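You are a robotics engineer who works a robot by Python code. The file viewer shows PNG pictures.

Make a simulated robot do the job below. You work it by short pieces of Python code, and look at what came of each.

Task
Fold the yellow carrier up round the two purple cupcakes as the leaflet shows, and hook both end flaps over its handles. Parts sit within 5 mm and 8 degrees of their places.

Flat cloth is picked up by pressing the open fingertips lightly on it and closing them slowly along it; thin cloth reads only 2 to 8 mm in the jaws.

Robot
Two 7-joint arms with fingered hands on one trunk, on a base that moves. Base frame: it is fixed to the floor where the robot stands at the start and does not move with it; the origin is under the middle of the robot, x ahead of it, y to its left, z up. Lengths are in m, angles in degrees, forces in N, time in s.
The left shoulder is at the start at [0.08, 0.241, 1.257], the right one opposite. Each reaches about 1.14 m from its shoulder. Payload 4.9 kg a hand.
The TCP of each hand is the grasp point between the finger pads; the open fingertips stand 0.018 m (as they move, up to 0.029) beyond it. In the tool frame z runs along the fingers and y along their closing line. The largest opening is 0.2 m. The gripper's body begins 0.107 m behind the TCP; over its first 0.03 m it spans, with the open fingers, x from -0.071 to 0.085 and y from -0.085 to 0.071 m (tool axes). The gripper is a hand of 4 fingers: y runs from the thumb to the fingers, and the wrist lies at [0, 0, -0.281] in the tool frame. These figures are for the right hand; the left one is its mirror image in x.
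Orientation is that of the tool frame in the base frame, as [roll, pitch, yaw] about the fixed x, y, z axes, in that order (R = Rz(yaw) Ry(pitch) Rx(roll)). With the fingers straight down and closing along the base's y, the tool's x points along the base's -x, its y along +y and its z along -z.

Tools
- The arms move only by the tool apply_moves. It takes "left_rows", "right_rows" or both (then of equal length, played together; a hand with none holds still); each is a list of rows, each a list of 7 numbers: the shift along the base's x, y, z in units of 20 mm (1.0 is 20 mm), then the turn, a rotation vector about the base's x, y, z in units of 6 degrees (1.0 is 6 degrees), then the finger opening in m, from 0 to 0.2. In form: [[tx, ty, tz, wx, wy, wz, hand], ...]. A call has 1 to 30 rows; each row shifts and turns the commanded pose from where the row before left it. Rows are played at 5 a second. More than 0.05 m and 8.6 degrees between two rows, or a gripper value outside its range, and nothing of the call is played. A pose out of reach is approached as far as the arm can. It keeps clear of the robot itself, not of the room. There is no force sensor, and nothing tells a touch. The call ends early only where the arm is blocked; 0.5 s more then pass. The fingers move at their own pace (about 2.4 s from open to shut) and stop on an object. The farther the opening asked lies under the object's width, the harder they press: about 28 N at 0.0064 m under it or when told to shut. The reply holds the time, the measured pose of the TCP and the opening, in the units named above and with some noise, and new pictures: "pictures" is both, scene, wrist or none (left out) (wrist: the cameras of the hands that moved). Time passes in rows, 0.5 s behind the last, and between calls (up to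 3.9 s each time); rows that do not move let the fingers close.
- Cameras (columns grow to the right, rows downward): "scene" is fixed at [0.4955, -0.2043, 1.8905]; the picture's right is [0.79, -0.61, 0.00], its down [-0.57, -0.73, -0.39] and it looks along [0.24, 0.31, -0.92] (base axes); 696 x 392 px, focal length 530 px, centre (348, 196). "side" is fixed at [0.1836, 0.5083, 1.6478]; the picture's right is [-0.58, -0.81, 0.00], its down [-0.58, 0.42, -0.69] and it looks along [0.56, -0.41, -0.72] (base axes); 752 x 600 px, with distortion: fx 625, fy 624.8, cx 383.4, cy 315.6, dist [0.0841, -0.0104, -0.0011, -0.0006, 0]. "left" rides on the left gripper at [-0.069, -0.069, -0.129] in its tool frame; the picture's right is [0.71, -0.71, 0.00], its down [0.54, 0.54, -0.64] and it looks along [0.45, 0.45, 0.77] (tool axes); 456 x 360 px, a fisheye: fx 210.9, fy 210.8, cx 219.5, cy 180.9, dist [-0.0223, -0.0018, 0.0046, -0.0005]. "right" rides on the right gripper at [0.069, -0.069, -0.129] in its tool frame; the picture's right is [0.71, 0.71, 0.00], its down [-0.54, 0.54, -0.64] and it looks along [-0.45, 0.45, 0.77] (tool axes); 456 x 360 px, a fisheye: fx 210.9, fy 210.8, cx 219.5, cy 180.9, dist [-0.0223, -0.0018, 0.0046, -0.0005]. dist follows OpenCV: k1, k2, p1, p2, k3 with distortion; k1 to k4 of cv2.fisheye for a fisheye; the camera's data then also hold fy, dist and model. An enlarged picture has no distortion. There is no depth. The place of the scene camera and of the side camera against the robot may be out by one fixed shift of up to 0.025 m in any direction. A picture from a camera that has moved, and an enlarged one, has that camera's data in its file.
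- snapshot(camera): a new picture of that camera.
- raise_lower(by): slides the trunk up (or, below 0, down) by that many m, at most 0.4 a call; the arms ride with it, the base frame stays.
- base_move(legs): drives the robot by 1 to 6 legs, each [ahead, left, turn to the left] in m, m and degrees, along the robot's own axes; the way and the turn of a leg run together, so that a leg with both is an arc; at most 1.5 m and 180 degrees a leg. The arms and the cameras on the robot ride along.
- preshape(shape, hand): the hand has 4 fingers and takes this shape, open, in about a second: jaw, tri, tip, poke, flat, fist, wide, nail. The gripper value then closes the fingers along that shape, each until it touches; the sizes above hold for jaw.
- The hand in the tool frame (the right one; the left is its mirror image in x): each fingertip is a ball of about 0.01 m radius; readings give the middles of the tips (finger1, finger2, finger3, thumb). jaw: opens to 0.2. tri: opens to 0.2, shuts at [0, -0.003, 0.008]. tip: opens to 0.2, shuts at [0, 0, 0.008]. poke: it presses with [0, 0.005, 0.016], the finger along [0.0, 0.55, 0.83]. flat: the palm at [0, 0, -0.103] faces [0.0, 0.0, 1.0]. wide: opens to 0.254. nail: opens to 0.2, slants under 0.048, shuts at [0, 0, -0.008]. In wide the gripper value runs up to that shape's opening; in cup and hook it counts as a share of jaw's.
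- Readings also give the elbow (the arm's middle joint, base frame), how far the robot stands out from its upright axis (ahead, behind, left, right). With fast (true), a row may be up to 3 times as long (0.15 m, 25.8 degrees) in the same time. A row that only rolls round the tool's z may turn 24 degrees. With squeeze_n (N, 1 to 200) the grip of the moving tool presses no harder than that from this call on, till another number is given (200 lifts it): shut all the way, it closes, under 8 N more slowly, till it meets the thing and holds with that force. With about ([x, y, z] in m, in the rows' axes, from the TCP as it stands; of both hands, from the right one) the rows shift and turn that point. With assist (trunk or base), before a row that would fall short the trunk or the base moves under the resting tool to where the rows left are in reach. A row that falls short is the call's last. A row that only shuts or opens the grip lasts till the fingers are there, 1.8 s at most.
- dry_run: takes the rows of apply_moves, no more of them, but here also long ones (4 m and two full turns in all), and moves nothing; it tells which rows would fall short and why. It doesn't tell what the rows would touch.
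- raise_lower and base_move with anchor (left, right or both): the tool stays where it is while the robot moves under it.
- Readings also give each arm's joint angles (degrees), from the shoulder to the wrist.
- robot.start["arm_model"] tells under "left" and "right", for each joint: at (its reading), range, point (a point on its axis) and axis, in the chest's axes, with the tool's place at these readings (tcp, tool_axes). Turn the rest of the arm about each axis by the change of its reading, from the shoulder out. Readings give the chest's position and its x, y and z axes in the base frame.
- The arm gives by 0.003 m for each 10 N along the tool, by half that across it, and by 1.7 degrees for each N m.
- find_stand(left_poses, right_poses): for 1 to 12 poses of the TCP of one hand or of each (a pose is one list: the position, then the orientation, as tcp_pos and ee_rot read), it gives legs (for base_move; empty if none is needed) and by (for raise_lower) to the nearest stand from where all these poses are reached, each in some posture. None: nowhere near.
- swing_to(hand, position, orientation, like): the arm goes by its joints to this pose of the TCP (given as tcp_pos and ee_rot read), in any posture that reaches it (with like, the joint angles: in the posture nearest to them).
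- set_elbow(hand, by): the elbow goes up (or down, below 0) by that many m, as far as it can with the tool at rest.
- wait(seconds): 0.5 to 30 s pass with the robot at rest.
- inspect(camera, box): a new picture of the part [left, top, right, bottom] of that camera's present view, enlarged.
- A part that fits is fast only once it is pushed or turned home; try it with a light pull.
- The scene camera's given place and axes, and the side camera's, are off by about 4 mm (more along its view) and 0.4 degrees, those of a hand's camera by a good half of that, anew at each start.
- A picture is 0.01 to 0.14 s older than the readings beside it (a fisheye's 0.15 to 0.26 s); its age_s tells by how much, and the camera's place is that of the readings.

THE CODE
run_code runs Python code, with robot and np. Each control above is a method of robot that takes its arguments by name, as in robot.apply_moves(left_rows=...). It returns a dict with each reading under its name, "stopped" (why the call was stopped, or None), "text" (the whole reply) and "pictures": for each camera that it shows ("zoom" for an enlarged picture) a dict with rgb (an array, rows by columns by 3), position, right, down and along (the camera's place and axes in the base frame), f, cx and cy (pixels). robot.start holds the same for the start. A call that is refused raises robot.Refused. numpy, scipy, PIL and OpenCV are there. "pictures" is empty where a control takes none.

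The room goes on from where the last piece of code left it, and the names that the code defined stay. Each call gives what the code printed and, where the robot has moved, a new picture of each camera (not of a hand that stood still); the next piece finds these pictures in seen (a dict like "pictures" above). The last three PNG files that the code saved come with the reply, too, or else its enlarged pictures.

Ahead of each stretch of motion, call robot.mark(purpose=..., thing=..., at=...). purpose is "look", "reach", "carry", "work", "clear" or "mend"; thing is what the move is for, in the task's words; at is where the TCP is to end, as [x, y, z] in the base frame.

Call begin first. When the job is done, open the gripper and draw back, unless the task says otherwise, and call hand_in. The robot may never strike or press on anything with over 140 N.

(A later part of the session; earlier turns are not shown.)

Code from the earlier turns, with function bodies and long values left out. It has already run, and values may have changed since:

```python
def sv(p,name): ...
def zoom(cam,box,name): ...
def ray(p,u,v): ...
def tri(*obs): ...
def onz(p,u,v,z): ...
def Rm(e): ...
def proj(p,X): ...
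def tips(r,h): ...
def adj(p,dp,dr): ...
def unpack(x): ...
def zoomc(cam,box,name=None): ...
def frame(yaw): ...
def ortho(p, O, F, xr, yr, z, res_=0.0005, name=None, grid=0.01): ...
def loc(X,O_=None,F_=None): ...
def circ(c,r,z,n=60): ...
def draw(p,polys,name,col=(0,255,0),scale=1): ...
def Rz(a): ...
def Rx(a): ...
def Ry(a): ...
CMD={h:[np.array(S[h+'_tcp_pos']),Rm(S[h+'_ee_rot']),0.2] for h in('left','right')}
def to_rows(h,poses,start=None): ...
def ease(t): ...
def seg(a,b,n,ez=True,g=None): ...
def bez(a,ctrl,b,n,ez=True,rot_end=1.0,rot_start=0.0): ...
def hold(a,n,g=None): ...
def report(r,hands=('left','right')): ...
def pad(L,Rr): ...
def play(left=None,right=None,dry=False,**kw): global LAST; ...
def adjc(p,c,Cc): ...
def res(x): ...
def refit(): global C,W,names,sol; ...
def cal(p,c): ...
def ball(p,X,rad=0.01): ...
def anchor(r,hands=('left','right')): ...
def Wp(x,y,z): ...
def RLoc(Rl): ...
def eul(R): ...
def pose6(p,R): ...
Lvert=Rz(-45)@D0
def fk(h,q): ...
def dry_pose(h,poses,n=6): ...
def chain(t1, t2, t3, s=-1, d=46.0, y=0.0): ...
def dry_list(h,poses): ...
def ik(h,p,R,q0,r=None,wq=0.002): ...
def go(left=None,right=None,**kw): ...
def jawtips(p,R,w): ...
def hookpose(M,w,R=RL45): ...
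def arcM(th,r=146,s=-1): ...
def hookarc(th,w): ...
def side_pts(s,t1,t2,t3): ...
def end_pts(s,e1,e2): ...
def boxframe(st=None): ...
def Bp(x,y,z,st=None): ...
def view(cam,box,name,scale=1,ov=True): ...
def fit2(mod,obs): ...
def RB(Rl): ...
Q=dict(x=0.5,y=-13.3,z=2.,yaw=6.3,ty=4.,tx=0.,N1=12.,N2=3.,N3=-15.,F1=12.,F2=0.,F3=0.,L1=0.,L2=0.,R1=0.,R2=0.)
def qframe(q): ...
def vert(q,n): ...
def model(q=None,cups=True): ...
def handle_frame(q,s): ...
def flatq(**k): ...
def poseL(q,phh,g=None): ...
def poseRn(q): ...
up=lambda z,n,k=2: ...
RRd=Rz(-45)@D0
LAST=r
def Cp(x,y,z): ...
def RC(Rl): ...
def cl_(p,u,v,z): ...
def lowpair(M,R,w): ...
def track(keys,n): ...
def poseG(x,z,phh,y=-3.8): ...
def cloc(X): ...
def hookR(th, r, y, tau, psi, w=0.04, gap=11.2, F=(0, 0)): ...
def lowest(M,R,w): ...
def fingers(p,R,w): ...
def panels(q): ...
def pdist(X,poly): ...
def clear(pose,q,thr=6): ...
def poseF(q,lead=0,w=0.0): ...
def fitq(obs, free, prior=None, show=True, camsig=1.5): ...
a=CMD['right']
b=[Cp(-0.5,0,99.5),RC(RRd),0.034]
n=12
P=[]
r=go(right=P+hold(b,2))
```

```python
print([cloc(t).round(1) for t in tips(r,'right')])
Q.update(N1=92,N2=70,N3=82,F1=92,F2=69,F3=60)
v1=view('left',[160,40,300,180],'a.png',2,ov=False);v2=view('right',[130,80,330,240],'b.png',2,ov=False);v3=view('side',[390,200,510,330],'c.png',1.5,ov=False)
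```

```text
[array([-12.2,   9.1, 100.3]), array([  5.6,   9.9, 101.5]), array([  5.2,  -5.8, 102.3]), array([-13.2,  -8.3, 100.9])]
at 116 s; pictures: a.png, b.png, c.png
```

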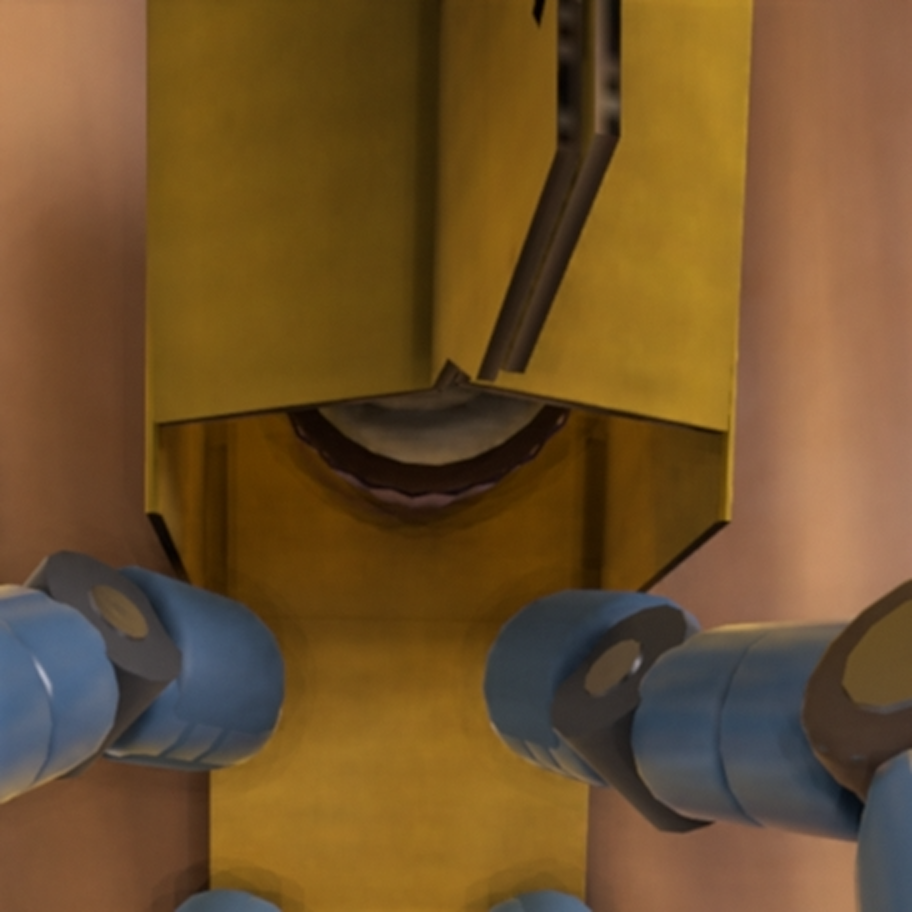

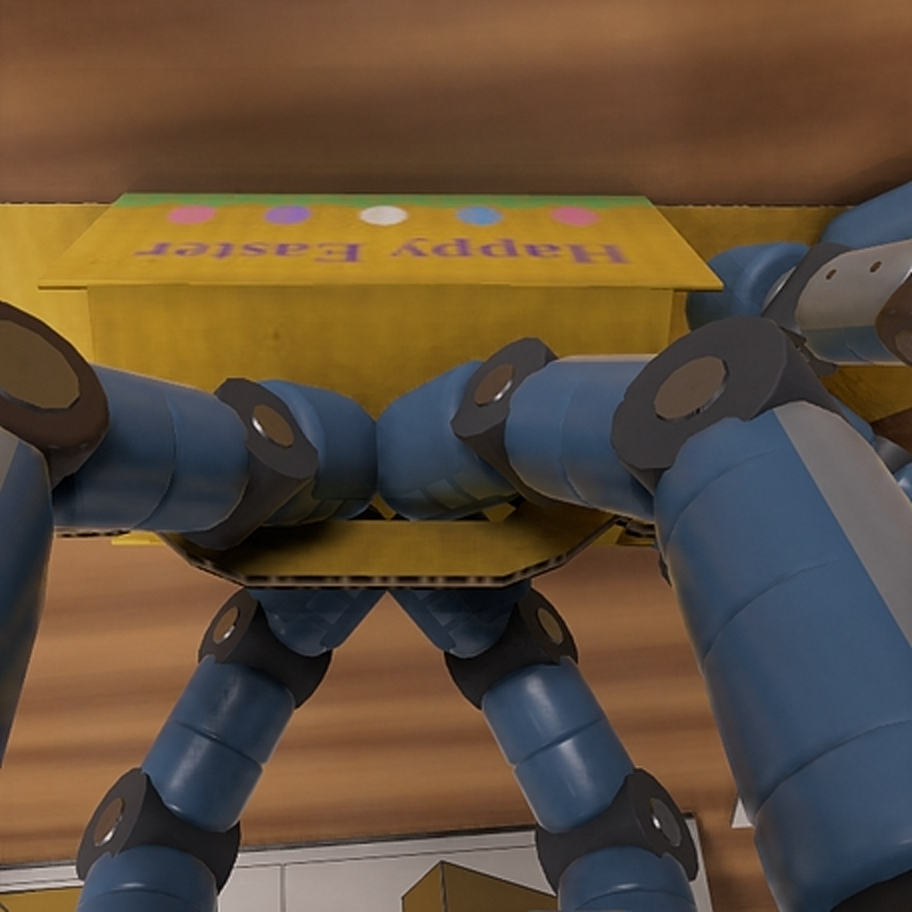

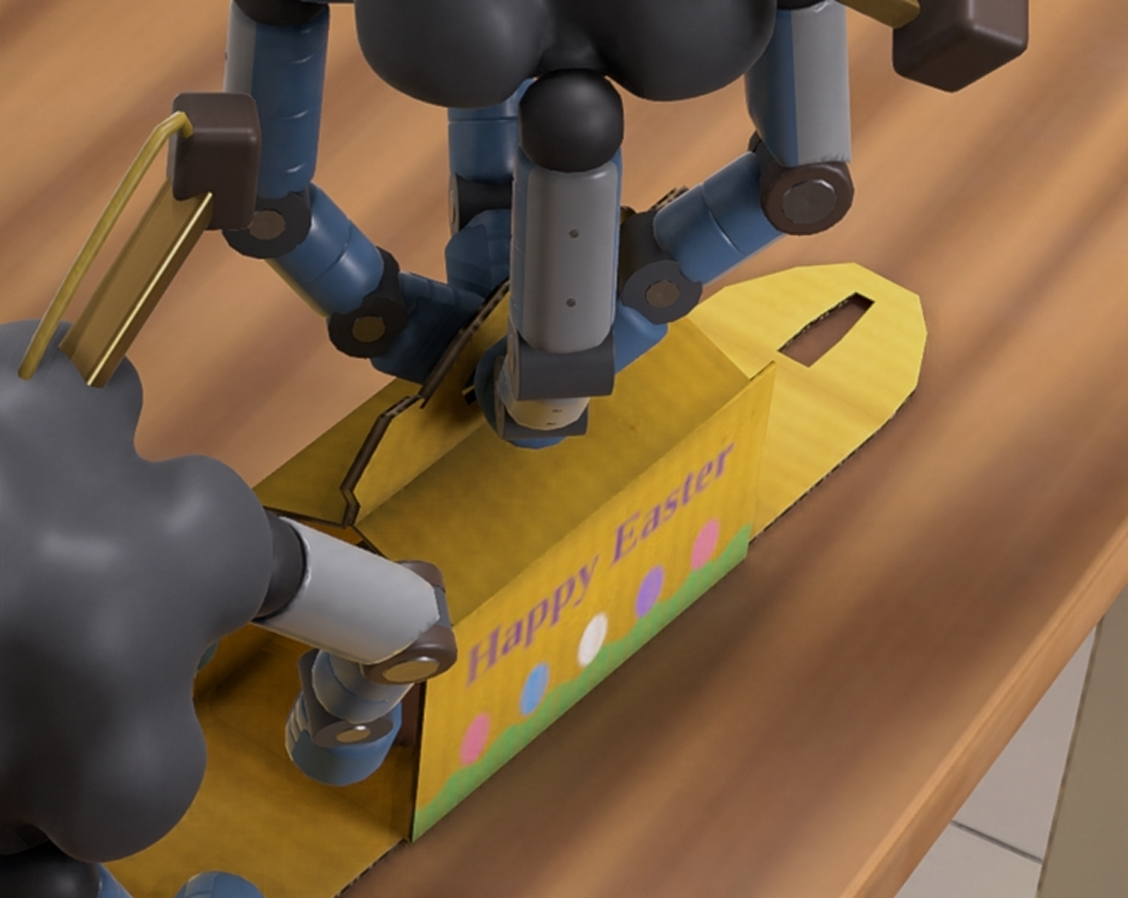

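```python
sh=fitq([(v1,2,{'FB+':(149,513),'Fb+':(157,424),'Fe+':(489,378),'FE+':(567,148),'Ne+':(513,371),'NE+':(607,135),'Nb+':(727,431),'NB+':(729,520)}),
(v2,2,{'NB-':(38,287),'NB+':(722,288),'NA-':(125,194),'NA+':(645,197),'NT-':(248,579),'NT+':(505,580),'Nb-':(88,287),'Nb+':(672,289)}),
(v3,1.5,{'NA+':(412,840),'NB-':(775,364),'NA-':(745,562),'NC+':(357,524),'Ne+':(352,488),'NE+':(390,414)})],['x','y','yaw','N1','N2','N3','F1','F2','F3'])
for s,k in((-1,'N'),(1,'F')):
    print(k,[np.round(v,1) for v in chain(Q[k+'1'],Q[k+'2'],Q[k+'3'],s)])
print([cloc(t).round(1) for t in tips(r,'right')],cloc(CMD['right'][0]))
draw(v1,model(),'a.png',scale=2,col=(0,90,255));draw(v2,model(),'b.png',scale=2,col=(0,90,255));draw(v3,model(),'c.png',scale=1.5,col=(0,90,255))
```

```text
{'x': -21.0, 'y': -37.2, 'z': 0, 'yaw': 3.9, 'ty': 0, 'tx': 0, 'N1': 89.8, 'N2': 67.8, 'N3': 79.7, 'F1': 94.7, 'F2': 66.1, 'F3': 60.4, 'L1': 0.0, 'L2': 0.0, 'R1': 0.0, 'R2': 0.0}
  shift [-0.6 -1.3  0.9] res {'FB+': [0.6, -0.3], 'Fb+': [-0.4, -0.2], 'Fe+': [-0.1, -0.0], 'FE+': [0.0, 0.0], 'Ne+': [-0.0, -0.2], 'NE+': [0.2, -0.2], 'Nb+': [0.4, 0.5], 'NB+': [-0.5, 0.4]}
  shift [-0.1  0.5 -1.5] res {'NB-': [0.4, -0.2], 'NB+': [-0.1, 0.0], 'NA-': [-0.3, 0.3], 'NA+': [-0.6, -0.0], 'NT-': [0.2, 0.2], 'NT+': [0.1, 0.0], 'Nb-': [0.1, -0.2], 'Nb+': [0.2, -0.3]}
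  shift [0.7 0.5 0.7] res {'NA+': [0.2, 0.6], 'NB-': [0.1, -0.3], 'NA-': [0.4, -1.4], 'NC+': [-1.3, -0.1], 'Ne+': [-0.2, -0.1], 'NE+': [0.0, 0.6]}
N [array([-36. ,   0. ,  -0.8]), array([-36.3,   0. ,  65.7]), array([-3.9,  0. , 79.1]), array([-13.6,   0. , 124. ]), np.float64(77.8)]
F [array([36. ,  0. , -0.8]), array([30.6,  0. , 65.5]), array([-2.5,  0. , 77. ]), array([-10.8,   0. , 122.2]), np.float64(100.4)]
[array([-15. ,   9.2, 100.3]), array([  2.9,  10.1, 101.5]), array([  2.6,  -5.6, 102.3]), array([-15.9,  -8.2, 100.9])] [-3.2074  0.1495 99.5   ]
at 116 s; pictures: a.png, b.png, c.png
```

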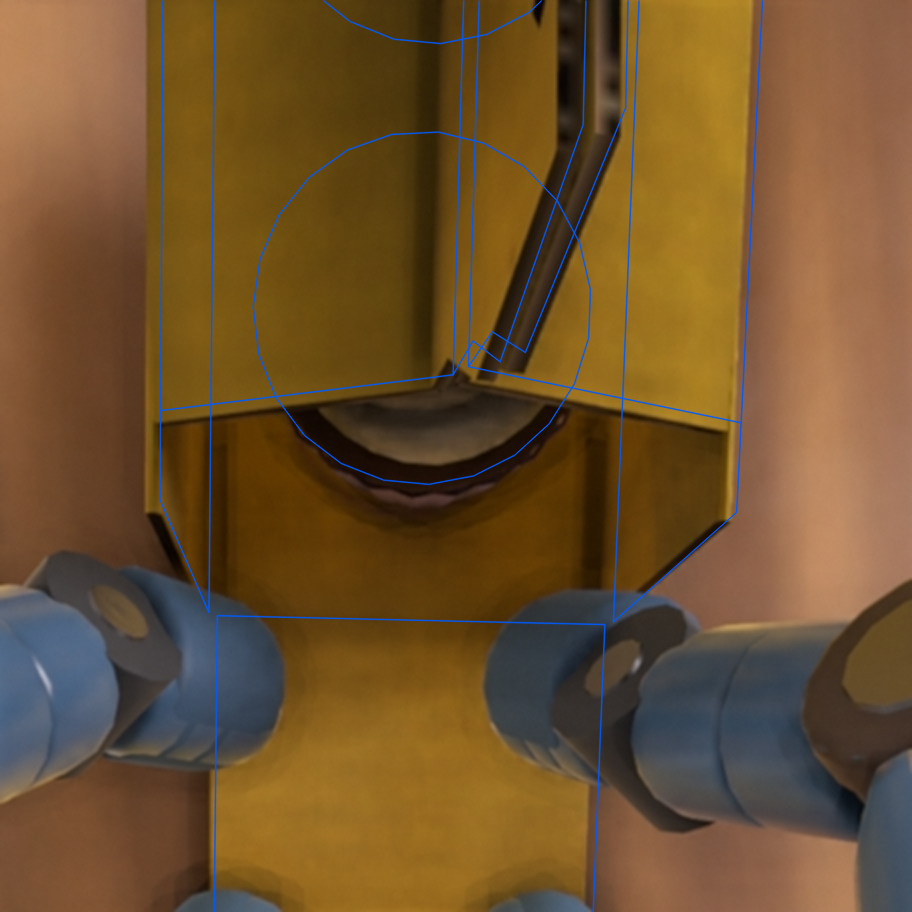

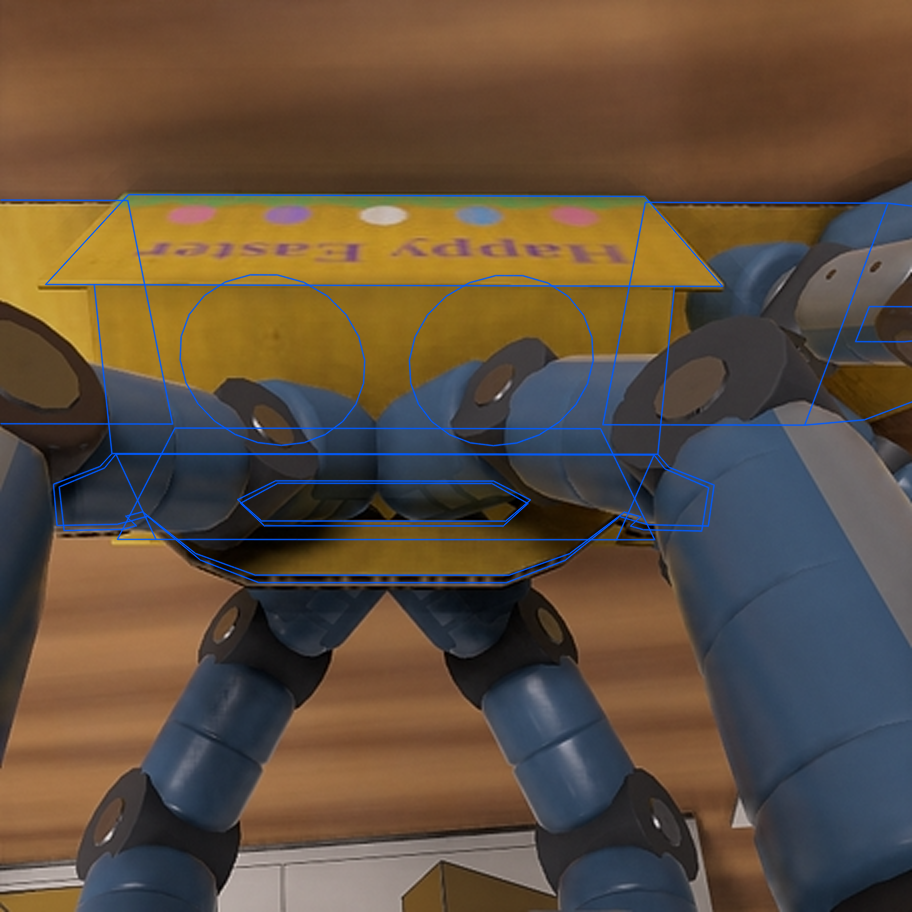

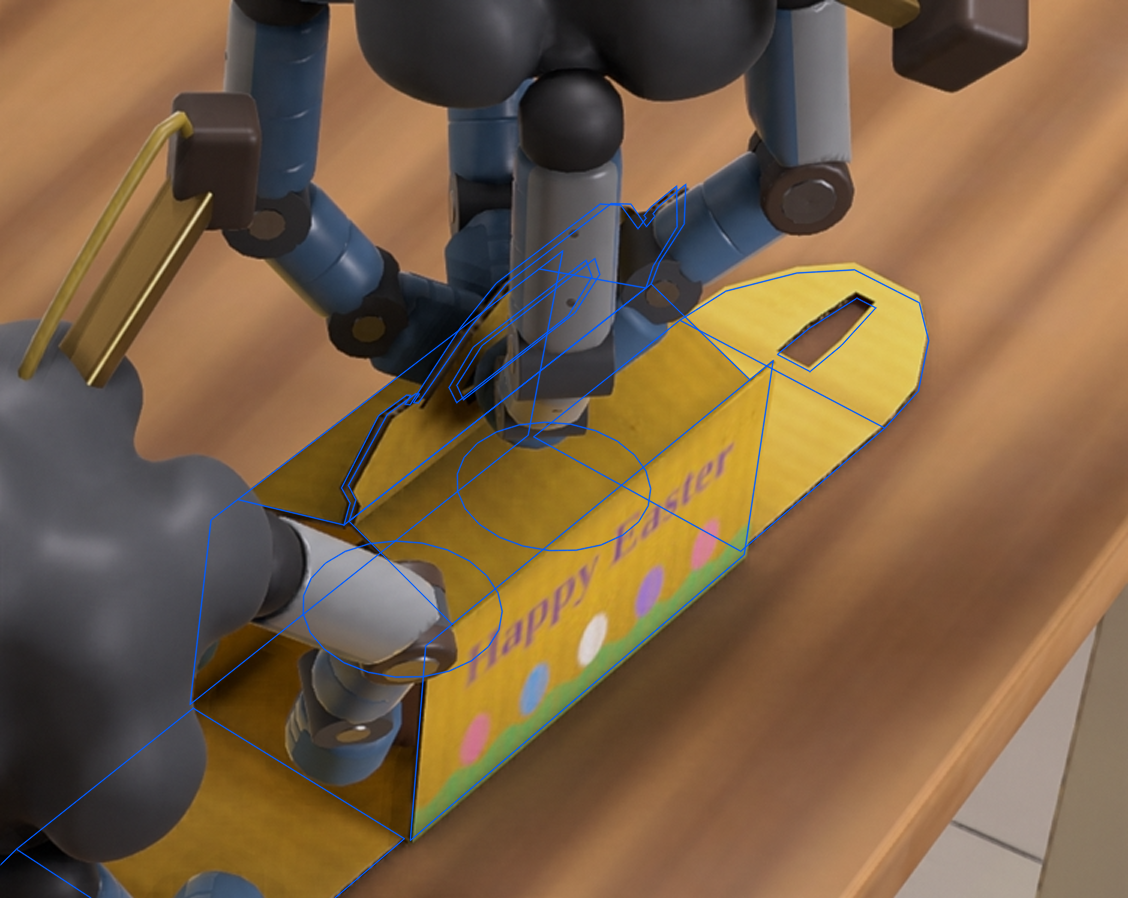

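```python
pT=np.array(r['right_tcp_pos']);RT=Rm(r['right_ee_rot'])
def ray(pic,u,v,sc=1):
    d=np.array(pic['along'])+np.array(pic['right'])*(u/sc-pic['cx'])/pic['f']+np.array(pic['down'])*(v/sc-pic['cy'])/pic['f'];return np.array(pic['position']),d/np.linalg.norm(d)
def ontool(pic,u,v,sc,ax,off):
    o,d=ray(pic,u,v,sc);o=RT.T@(o-pT);d=RT.T@d;t=(np.sign(o[ax])*off-o[ax])/d[ax];return ((o+t*d)*1000).round(1)
for nm,(u,v) in {'f2 kn':(268,228),'f2 di':(368,326),'th kn':(815,198),'th di':(660,292)}.items(): print(nm,ontool(v3,u,v,1.5,0,0.011))
for nm,(u,v),ax in [('th kn',(25,365),0),('th di',(272,424),0),('f1 kn',(692,385),1),('f1 di',(494,384),1),('f2 kn',(657,605),0),('f2 di',(548,624),0),('f3 kn',(113,608),1),('f3 di',(226,622),1)]: print(nm,ontool(v2,u,v,2,ax,0.011))
```

```text
f2 kn [ 11.   59.2 -45.8]
f2 di [ 11.   34.7 -15.3]
th kn [ 11.  -68.6 -47.7]
th di [ 11.  -34.5 -21.7]
th kn [ 11.  -67.4 -50.4]
th di [ 11.  -37.3 -26.3]
f1 kn [ 59.4 -11.  -44.6]
f1 di [ 33.5 -11.   -9.1]
f2 kn [11.  89.1 29.5]
f2 di [ 11.   29.3 -20.6]
f3 kn [-108.7  -11.    43.9]
f3 di [-38.5 -11.  -13. ]
at 116 s; pictures: none, as the robot has not moved
```

```python
def curled(p,R):
    out=[]
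    for a in((1,0),(0,1),(-1,0),(0,-1)):
        J=np.array([[a[0]*r_,a[1]*r_,z_] for r_,z_ in((0.012,-0.002),(0.034,-0.015),(0.061,-0.045),(0.045,-0.107))])
        out.append(p+np.concatenate([np.linspace(J[i],J[i+1],6,endpoint=False) for i in range(3)])@R.T)
    return np.concatenate(out)
def Mflap(a,b,l=38,s=1):
    a=np.radians(a);f=a+np.radians(b)
    y=70.5+66.5*np.cos(a)+l*np.cos(f)+10.8*np.sin(f);z=-0.8+66.5*np.sin(a)+l*np.sin(f)-10.8*np.cos(f)
    return np.array([0,s*y,z])
def Lpose(M,th,w): return lowpair(Cp(*M),RC(Rx(-th)@Lvert),w)
H=curled(Cp(3.5,0,85.5),RC(RRd))
q=np.array(r['left_joint angles'])
for th in (50,60,70,80,90):
    for w in (0.02,0.024):
        p=Lpose(Mflap(92,38,35),th,w);F=np.concatenate(fingers(*p))
        d=np.linalg.norm(F[:,None]-H[None],axis=2).min()*1000-22
        qq,e,el=ik('left',p[0],p[1],q)
        print(th,w,'gap %.1f'%d,[cloc(t).round(0) for t in jawtips(*p)[:2]],qq.round(0),'%.3f'%e,el.round(3))
p=Lpose([0,202,11],50,0.024);print(ik('left',p[0],p[1],q),clear(p,Q))
```

```text
50 0.02 gap -13.4 [array([-14.,  54.,  99.]), array([14., 54., 99.])] [ 50.  55. -78. 118.  79. -68. 115.] 0.000 [0.485 0.501 1.003]
50 0.024 gap -14.3 [array([-16.,  54.,  99.]), array([16., 54., 99.])] [ 50.  55. -77. 118.  79. -68. 115.] 0.000 [0.486 0.501 1.003]
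60 0.02 gap -7.9 [array([-14.,  54.,  99.]), array([14., 54., 99.])] [ 55.  45. -76. 118.  81. -66. 106.] 0.000 [0.438 0.483 0.945]
60 0.024 gap -9.2 [array([-16.,  54.,  99.]), array([16., 54., 99.])] [ 55.  45. -76. 118.  81. -66. 106.] 0.000 [0.439 0.483 0.946]
70 0.02 gap -3.9 [array([-14.,  54.,  99.]), array([14., 54., 99.])] [ 58.  35. -74. 117.  84. -65.  95.] 0.000 [0.392 0.447 0.894]
70 0.024 gap -4.9 [array([-16.,  54.,  99.]), array([16., 54., 99.])] [ 58.  35. -74. 117.  84. -65.  95.] 0.000 [0.393 0.447 0.895]
80 0.02 gap 1.3 [array([-14.,  54.,  99.]), array([14., 54., 99.])] [ 59.  25. -70. 114.  89. -67.  84.] 0.000 [0.353 0.395 0.853]
80 0.024 gap -0.0 [array([-16.,  54.,  99.]), array([16., 54., 99.])] [ 59.  25. -70. 114.  89. -67.  84.] 0.000 [0.354 0.396 0.854]
90 0.02 gap 4.4 [array([-14.,  54.,  99.]), array([14., 54., 99.])] [ 58.  16. -64. 110.  95. -69.  74.] 0.000 [0.325 0.344 0.829]
90 0.024 gap 3.7 [array([-16.,  54.,  99.]), array([16., 54., 99.])] [ 58.  16. -64. 110.  95. -69.  74.] 0.000 [0.325 0.344 0.829]
(array([ 73.5983,  47.0218, -86.4581, 117.7359,  84.3446, -72.7543,  93.5913]), np.float64(0.0004119865706871613), array([0.3499, 0.5456, 0.9503])) finger z 2 body z 34
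at 116 s; pictures: none, as the robot has not moved
```

```python
LA_=np.array([46,119,0.]);LB_=np.array([-39,533,0.]);ex=(LB_-LA_)/np.linalg.norm(LB_-LA_);nb=np.array([ex[1],-ex[0],0]);eu=nb*np.sin(np.radians(28))+np.array([0,0,np.cos(np.radians(28))]);nL=np.cross(ex,eu);nL*=np.sign(-nL[0])
def handsph(p):
    S=[(x,0.012) for x in np.concatenate(fingers(*p))]
    S+=[(p[0]+p[1]@np.array([a*0.045,b*0.045,-0.125]),0.028) for a,b in((1,0),(0,1),(-1,0),(0,-1))]+[(p[0]+p[1]@np.array([0,0,z]),rr) for z,rr in((-0.15,0.055),(-0.21,0.045),(-0.281,0.055))]
    return S
def leafgap(p): return min((loc(x)-LA_)@nL-rr*1000 for x,rr in handsph(p))
a=CMD['left'];t=np.array([cloc(x) for x in jawtips(*a)]);M0=t[np.argsort(t[:,2])[:2]].mean(0);print(M0)
n=12
K=track([[M0[0],M0[1],M0[2],35],[1,138,26,37],[0,180,33,45],[0,202,24,49],[0,204,12.5,50]],n)
W=[0.05,0.05,0.05,0.042,0.033,0.024]+[0.024]*(n-6)
PL=[Lpose(k[:3],k[3],w) for k,w in zip(K,W)]
q=np.array(r['left_joint angles'])
for p,k in zip(PL,K):
    q,e,el=ik('left',p[0],p[1],q);print(k.round(0),clear(p,Q,2),'leaf %.0f'%leafgap(p),el.round(3))
ar=CMD['right'];br=[Cp(3.5,0,99.5),ar[1],ar[2]]
PR=seg(ar,br,3)+hold(br,n-3)
print(play(left=PL,right=PR,dry=True)['text'])
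```

```text
[  0.5084 127.4774   9.3   ]
[  1. 130.  16.  36.] finger z 7 body z 77  leaf 33 [0.479 0.538 1.041]
[  1. 135.  23.  36.] finger z 14 body z 82  leaf 36 [0.478 0.548 1.054]
[  1. 140.  27.  37.] finger z 18 body z 84  leaf 36 [0.471 0.554 1.054]
[  1. 148.  29.  39.] finger z 20 body z 81  leaf 36 [0.458 0.561 1.049]
[  1. 157.  31.  41.] finger z 22 body z 77  leaf 36 [0.441 0.568 1.041]
[  0. 167.  32.  43.] finger z 23 body z 72  leaf 35 [0.423 0.574 1.032]
[  0. 177.  33.  44.] finger z 24 body z 69  leaf 34 [0.407 0.578 1.024]
[  0. 186.  32.  46.] finger z 23 body z 64  leaf 31 [0.392 0.58  1.015]
[  0. 196.  29.  48.] finger z 20 body z 57  leaf 28 [0.376 0.58  1.005]
[  0. 202.  24.  49.] finger z 15 body z 49  leaf 24 [0.366 0.579 0.996]
[  0. 203.  19.  50.] finger z 10 body z 42  leaf 21 [0.36  0.576 0.99 ]
[  0. 204.  12.  50.] finger z 3 body z 35  leaf 18 [0.356 0.574 0.984]
left_rows 12 max step 0.0128 m 1.9 deg
right_rows 12 max step 0.0032 m 0.0 deg
every row is in reach
left fingertips at the last pose, as now bent (base frame): [[0.769, 0.122, 0.901], [0.762, 0.152, 0.864], [0.715, 0.142, 0.863], [0.721, 0.111, 0.901]]
right fingertips at the last pose, as now bent (base frame): [[0.773, -0.052, 0.962], [0.791, -0.048, 0.963], [0.794, -0.063, 0.963], [0.777, -0.07, 0.962]]
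every row is in reach
left fingertips at the last pose, as now bent (base frame): [[0.769, 0.122, 0.901], [0.762, 0.152, 0.864], [0.715, 0.142, 0.863], [0.721, 0.111, 0.901]]
right fingertips at the last pose, as now bent (base frame): [[0.773, -0.052, 0.962], [0.791, -0.048, 0.963], [0.794, -0.063, 0.963], [0.777, -0.07, 0.962]]
at 116 s; pictures: scene, side
```

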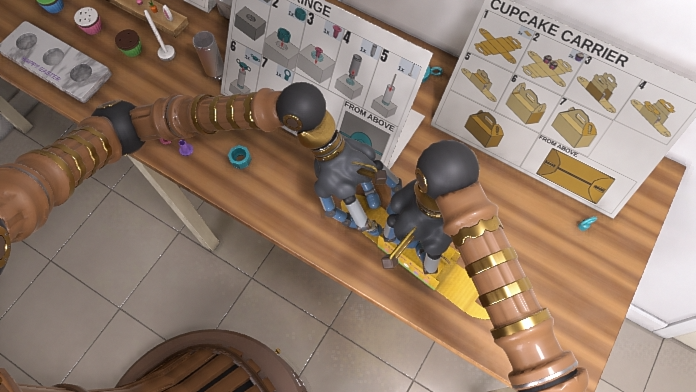

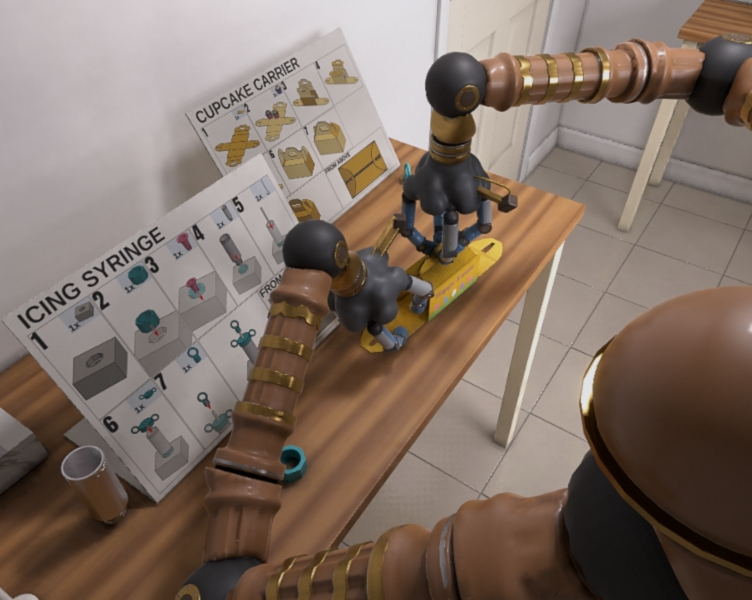

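```python
robot.mark(purpose='reach',thing='left end flap of the carrier',at=[float(v) for v in PL[-1][0]])
r=go(left=PL,right=PR)
print(r['left_elbow'],[cloc(t).round(1) for t in tips(r,'left')],[cloc(t).round(1) for t in tips(r,'right')])
Q.update(N1=92,N2=67,N3=72,F1=92.5,F2=67,F3=66)
v1=view('left',[130,30,330,270],'a.png',2);v2=view('right',[110,70,350,250],'b.png',2);v3=view('side',[320,200,520,400],'c.png',1.3)
```

```text
t 119.8 stopped None
left [0.7387 0.1388 0.887 ] [-140.1, 32.7, 159.7] err mm [-1.4  0.9 -3.6] deg [0.2 0.  0.4] w 0.0236 jaw
   tips [[-0.0204, -0.0003, 0.0083], [-0.0008, 0.0207, 0.0084], [0.0225, 0.0001, 0.0085], [-0.0004, -0.0218, 0.0077]] q [72.8, 38.0, -79.7, 117.9, 79.2, -82.3, 91.9]
right [ 0.7855 -0.0556  0.9618] [-179.8, -0.2, 147.4] err mm [-0.1  1.4  1.2] deg [-0.1  0.3 -0.1] w 0.0408 jaw
   tips [[0.0123, -0.0031, -0.0006], [0.0, 0.0102, -0.002], [-0.0108, -0.0012, -0.0028], [-0.0001, -0.0148, -0.0016]] q [31.3, 83.4, -85.5, 104.7, 84.7, -96.0, 15.5]
[0.3405, 0.4962, 0.9049] [array([ 13.2, 185.6,  31.8]), array([ 14. , 204.1,   9.8]), array([-17. , 205. ,   8.2]), array([-16.2, 185.2,  32.9])] [array([ -7.2,   7.9, 101.4]), array([ 10.9,   8.7, 102.7]), array([ 10.5,  -7. , 103.5]), array([ -6.7,  -9.2, 102.4])]
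at 120 s; pictures: scene, right, left, side, a.png, b.png, c.png
```

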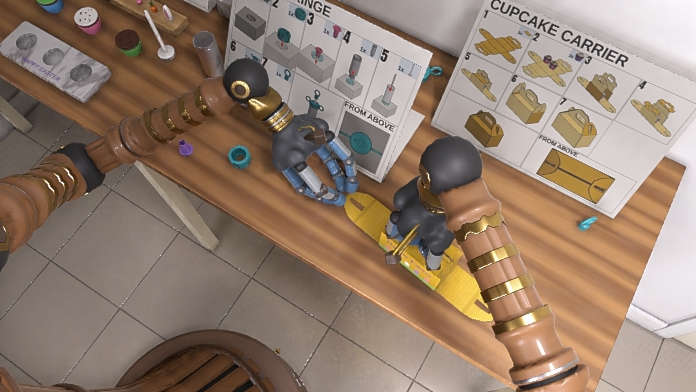

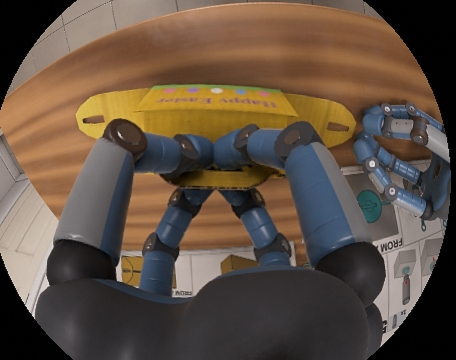

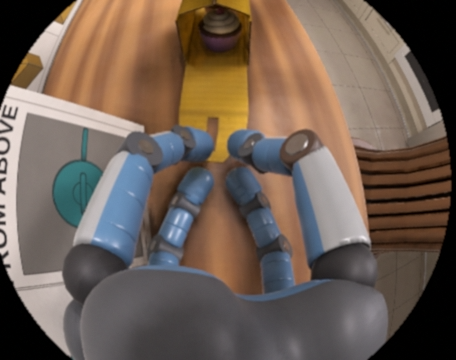

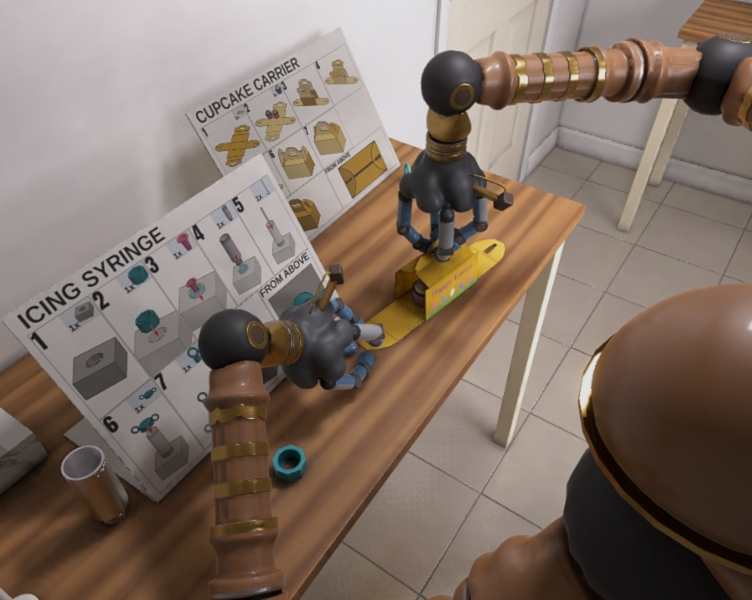

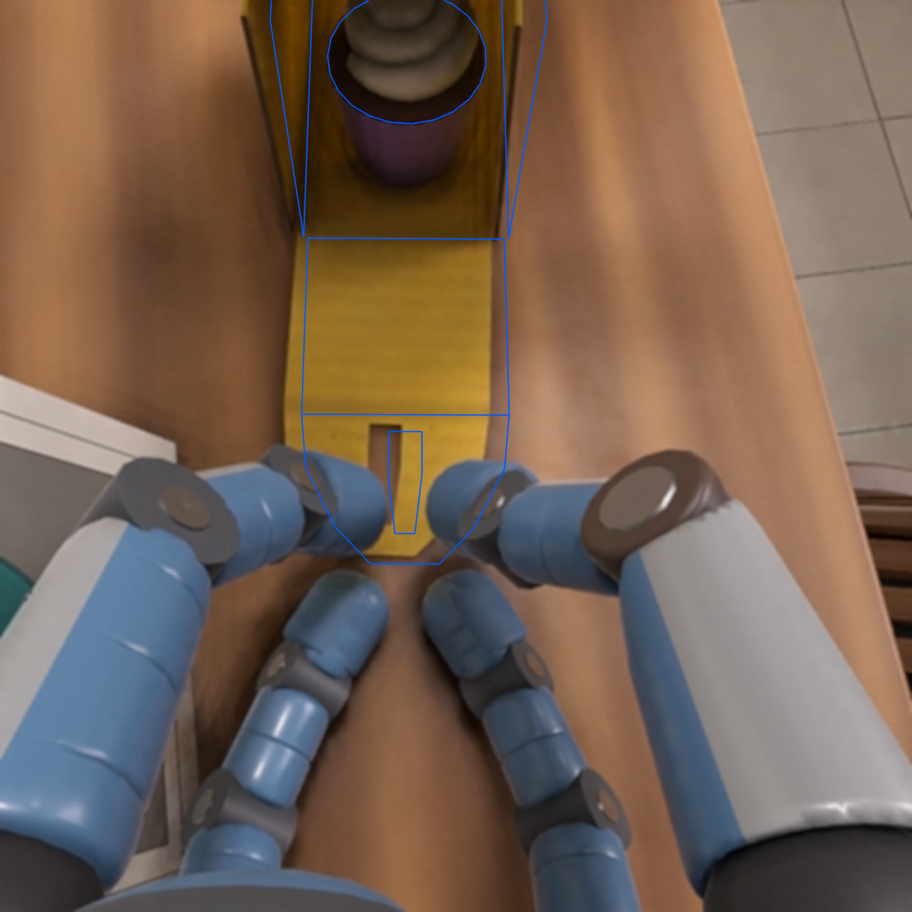

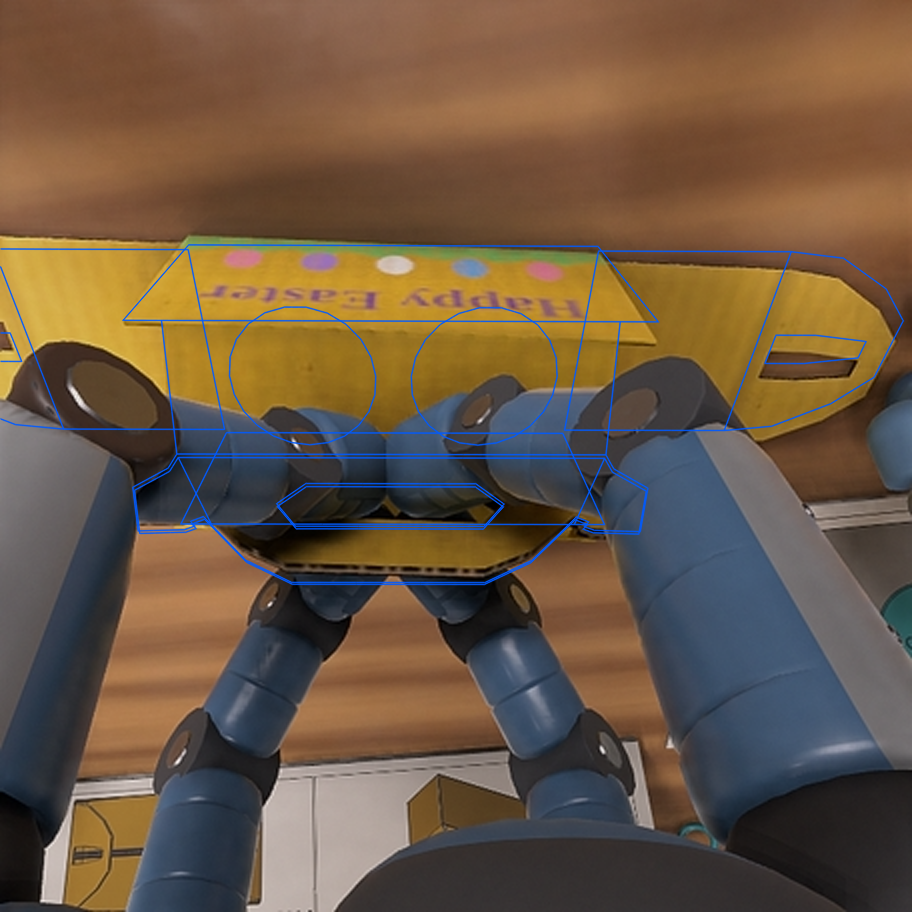

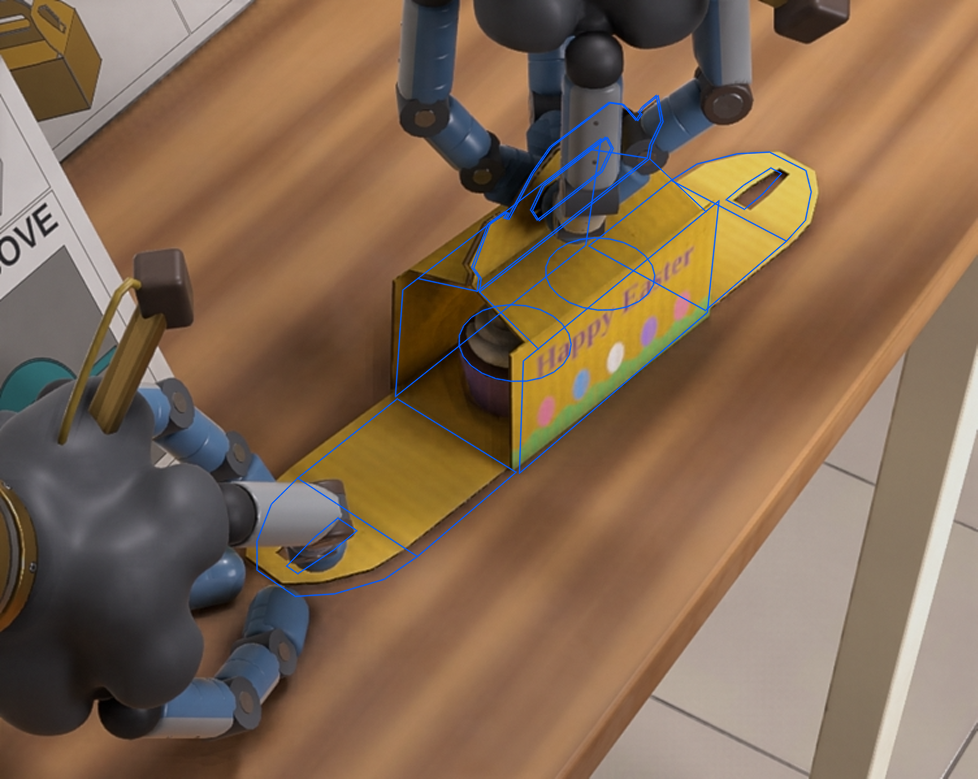

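```python
sh=fitq([(v1,2,{'FA+':(297,236),'NA+':(497,237),'Lo+':(369,425),'Lo-':(402,425),'LT-':(416,556)}),
(v2,2,{'NA-':(188,236),'NA+':(598,251),'NB-':(124,323),'NB+':(656,345),'Nb-':(161,325),'Nb+':(618,344),'NT-':(284,567),'NT+':(483,573),'Lo-':(769,351),'Lo+':(759,377),'LO-':(857,360),'LO+':(851,375)}),
(v3,1.3,{'NA+':(512,467),'FA+':(393,395),'FB+':(394,279),'NB+':(511,352),'NB-':(719,207),'NA-':(709,317),'NC+':(472,289),'Ne+':(468,264),'FC+':(470,287),'Fe+':(465,262)})],['x','y','yaw','N1','N2','N3','F1','F2','F3'])
for s,k in((-1,'N'),(1,'F')):
    print(k,[np.round(v,1) for v in chain(Q[k+'1'],Q[k+'2'],Q[k+'3'],s)])
print([cloc(t).round(1) for t in tips(r,'right')],cloc(CMD['right'][0]))
v1=view('left',[150,0,290,110],'a.png',2);v2=view('right',[150,130,300,230],'b.png',2);v3=view('side',[385,215,485,330],'c.png',1.3)
```

```text
{'x': -20.8, 'y': -38.5, 'z': 0, 'yaw': 1.7, 'ty': 0, 'tx': 0, 'N1': 94.6, 'N2': 64.9, 'N3': 79.3, 'F1': 89.5, 'F2': 71.9, 'F3': 64.8, 'L1': 0.0, 'L2': 0.0, 'R1': 0.0, 'R2': 0.0}
  shift [-0.5  1.2  1.9] res {'FA+': [-0.7, -2.6], 'NA+': [0.3, 0.3], 'Lo+': [0.5, -0.1], 'Lo-': [0.4, 0.4], 'LT-': [-0.6, 0.4]}
  shift [ 0.4 -0.7 -1.6] res {'NA-': [-0.4, 0.2], 'NA+': [0.3, 1.6], 'NB-': [-0.3, -0.1], 'NB+': [-0.2, -0.2], 'Nb-': [0.3, -0.2], 'Nb+': [0.0, -0.3], 'NT-': [0.5, 0.0], 'NT+': [0.1, 0.0], 'Lo-': [0.5, -0.4], 'Lo+': [-0.4, 0.3], 'LO-': [0.2, -0.2], 'LO+': [-1.0, 0.2]}
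  shift [ 0.2 -0.3  0.6] res {'NA+': [0.6, 1.7], 'FA+': [0.4, -1.7], 'FB+': [0.5, 0.9], 'NB+': [0.2, 1.4], 'NB-': [-0.9, -2.6], 'NA-': [0.8, -0.7], 'NC+': [-0.6, -1.3], 'Ne+': [-0.0, 0.3], 'FC+': [-0.7, -0.3], 'Fe+': [-0.4, 0.7]}
N [array([-36. ,   0. ,  -0.8]), array([-30.6,   0. ,  65.5]), array([ 2.2,  0. , 77.7]), array([ -5.7,   0. , 123.1]), np.float64(80.2)]
F [array([36. ,  0. , -0.8]), array([36.5,  0. , 65.7]), array([ 3.4,  0. , 76.9]), array([ -1.9,   0. , 122.6]), np.float64(96.6)]
[array([ -7.7,   8.9, 101.4]), array([ 10.3,  10.4, 102.7]), array([ 10.6,  -5.3, 103.5]), array([ -6.5,  -8.1, 102.4])] [ 3.2994  1.4843 99.5   ]
at 120 s; pictures: a.png, b.png, c.png
```

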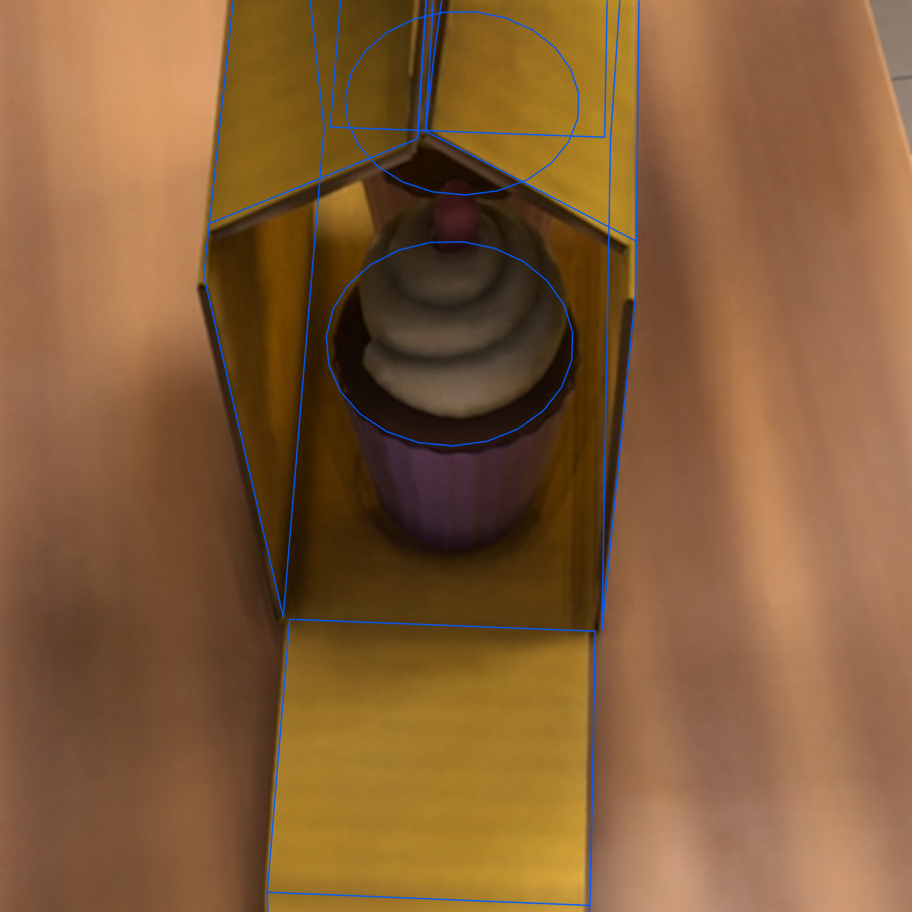

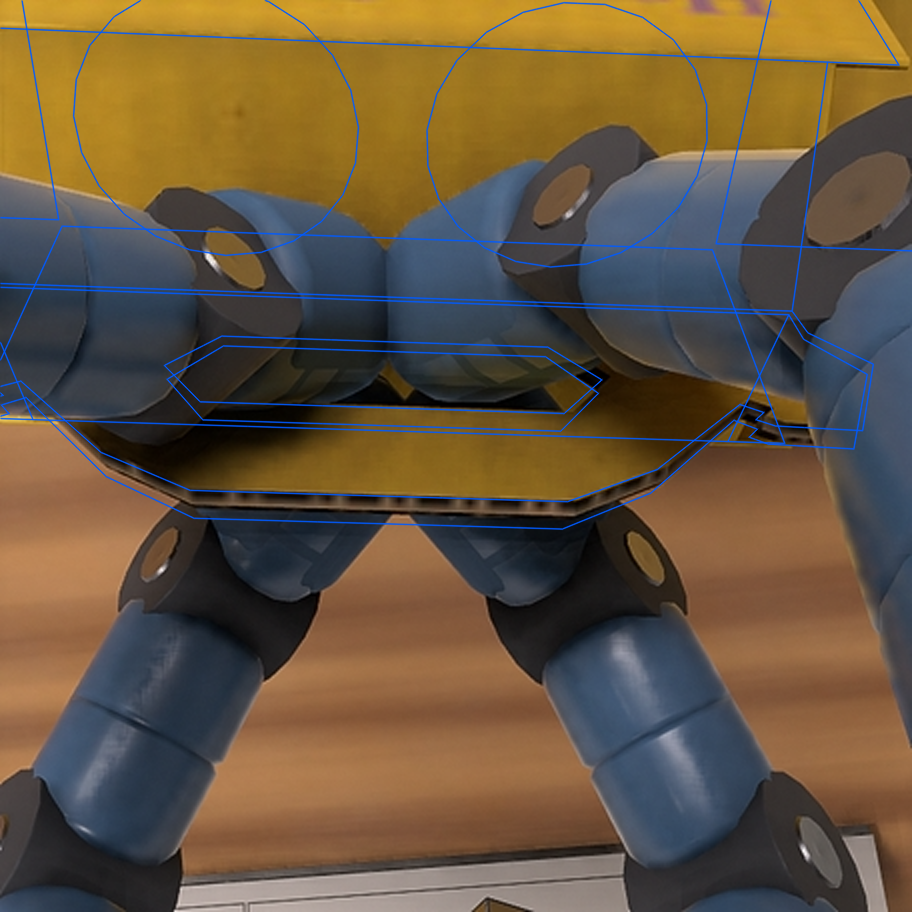

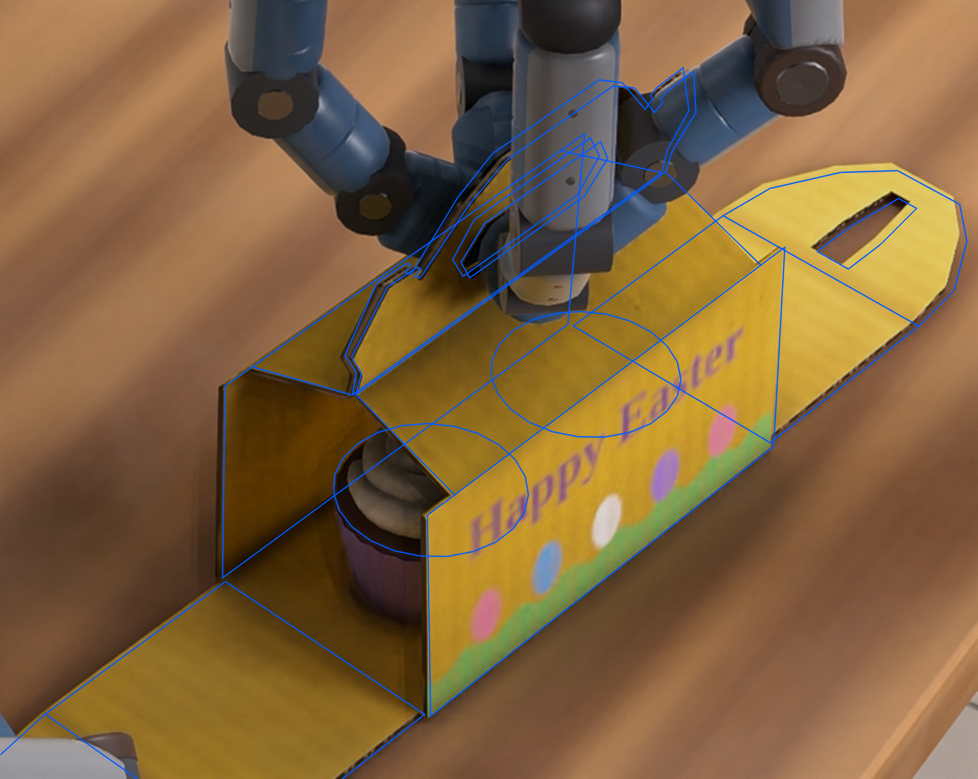

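```python
ar=CMD['right'];br=[ar[0]+np.array([0,0,0.028])+(Cp(-1.5,0,0)-Cp(0,0,0)),ar[1],ar[2]]
n=8;PR=seg(ar,br,n)
bl=Lpose([0.5,200.5,13.5],50,0.024);PL=seg(CMD['left'],bl,4)+hold(bl,n-4)
robot.mark(purpose='work',thing='carrier, lifted a little to get under the left end flap',at=[float(v) for v in br[0]])
r=go(left=PL,right=PR)
print(r['left_elbow'],[cloc(t).round(1) for t in tips(r,'left')],[cloc(t).round(1) for t in tips(r,'right')])
Q['z']=22
v1=view('left',[130,0,330,220],'a.png',2);v2=view('right',[70,70,390,250],'b.png',2);v3=view('side',[320,190,520,390],'c.png',1.3)
```

```text
t 121.7 stopped None
left [0.7487 0.1336 0.8883] [-139.6, 32.6, 157.6] err mm [-0.5 -1.1 -3.3] deg [-0.1  0.3  0.2] w 0.0236 jaw
   tips [[-0.0204, -0.0003, 0.0083], [-0.0008, 0.0207, 0.0084], [0.0225, 0.0001, 0.0085], [-0.0004, -0.0218, 0.0077]] q [70.2, 39.6, -78.6, 115.3, 81.5, -81.6, 89.9]
right [ 0.7826 -0.0569  0.9885] [-179.8, -0.2, 147.4] err mm [-1.5  0.4 -0.1] deg [-0.1  0.3 -0.1] w 0.0406 jaw
   tips [[0.0123, -0.0031, -0.0006], [-0.0018, 0.0101, -0.0022], [-0.0108, -0.0012, -0.0028], [-0.0001, -0.0148, -0.0016]] q [31.4, 84.8, -83.2, 105.2, 86.7, -97.9, 15.9]
[0.357, 0.505, 0.9151] [array([ 14.2, 179.9,  33.1]), array([ 15. , 198.3,  11. ]), array([-16.1, 199.3,   9.6]), array([-15.2, 179.6,  34.4])] [array([-10.8,   8.2, 128.1]), array([  8.5,   8.4, 129.6]), array([  7.5,  -6.1, 130.2]), array([ -9.6,  -8.8, 129.1])]
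at 122 s; pictures: scene, right, left, side, a.png, b.png, c.png
```

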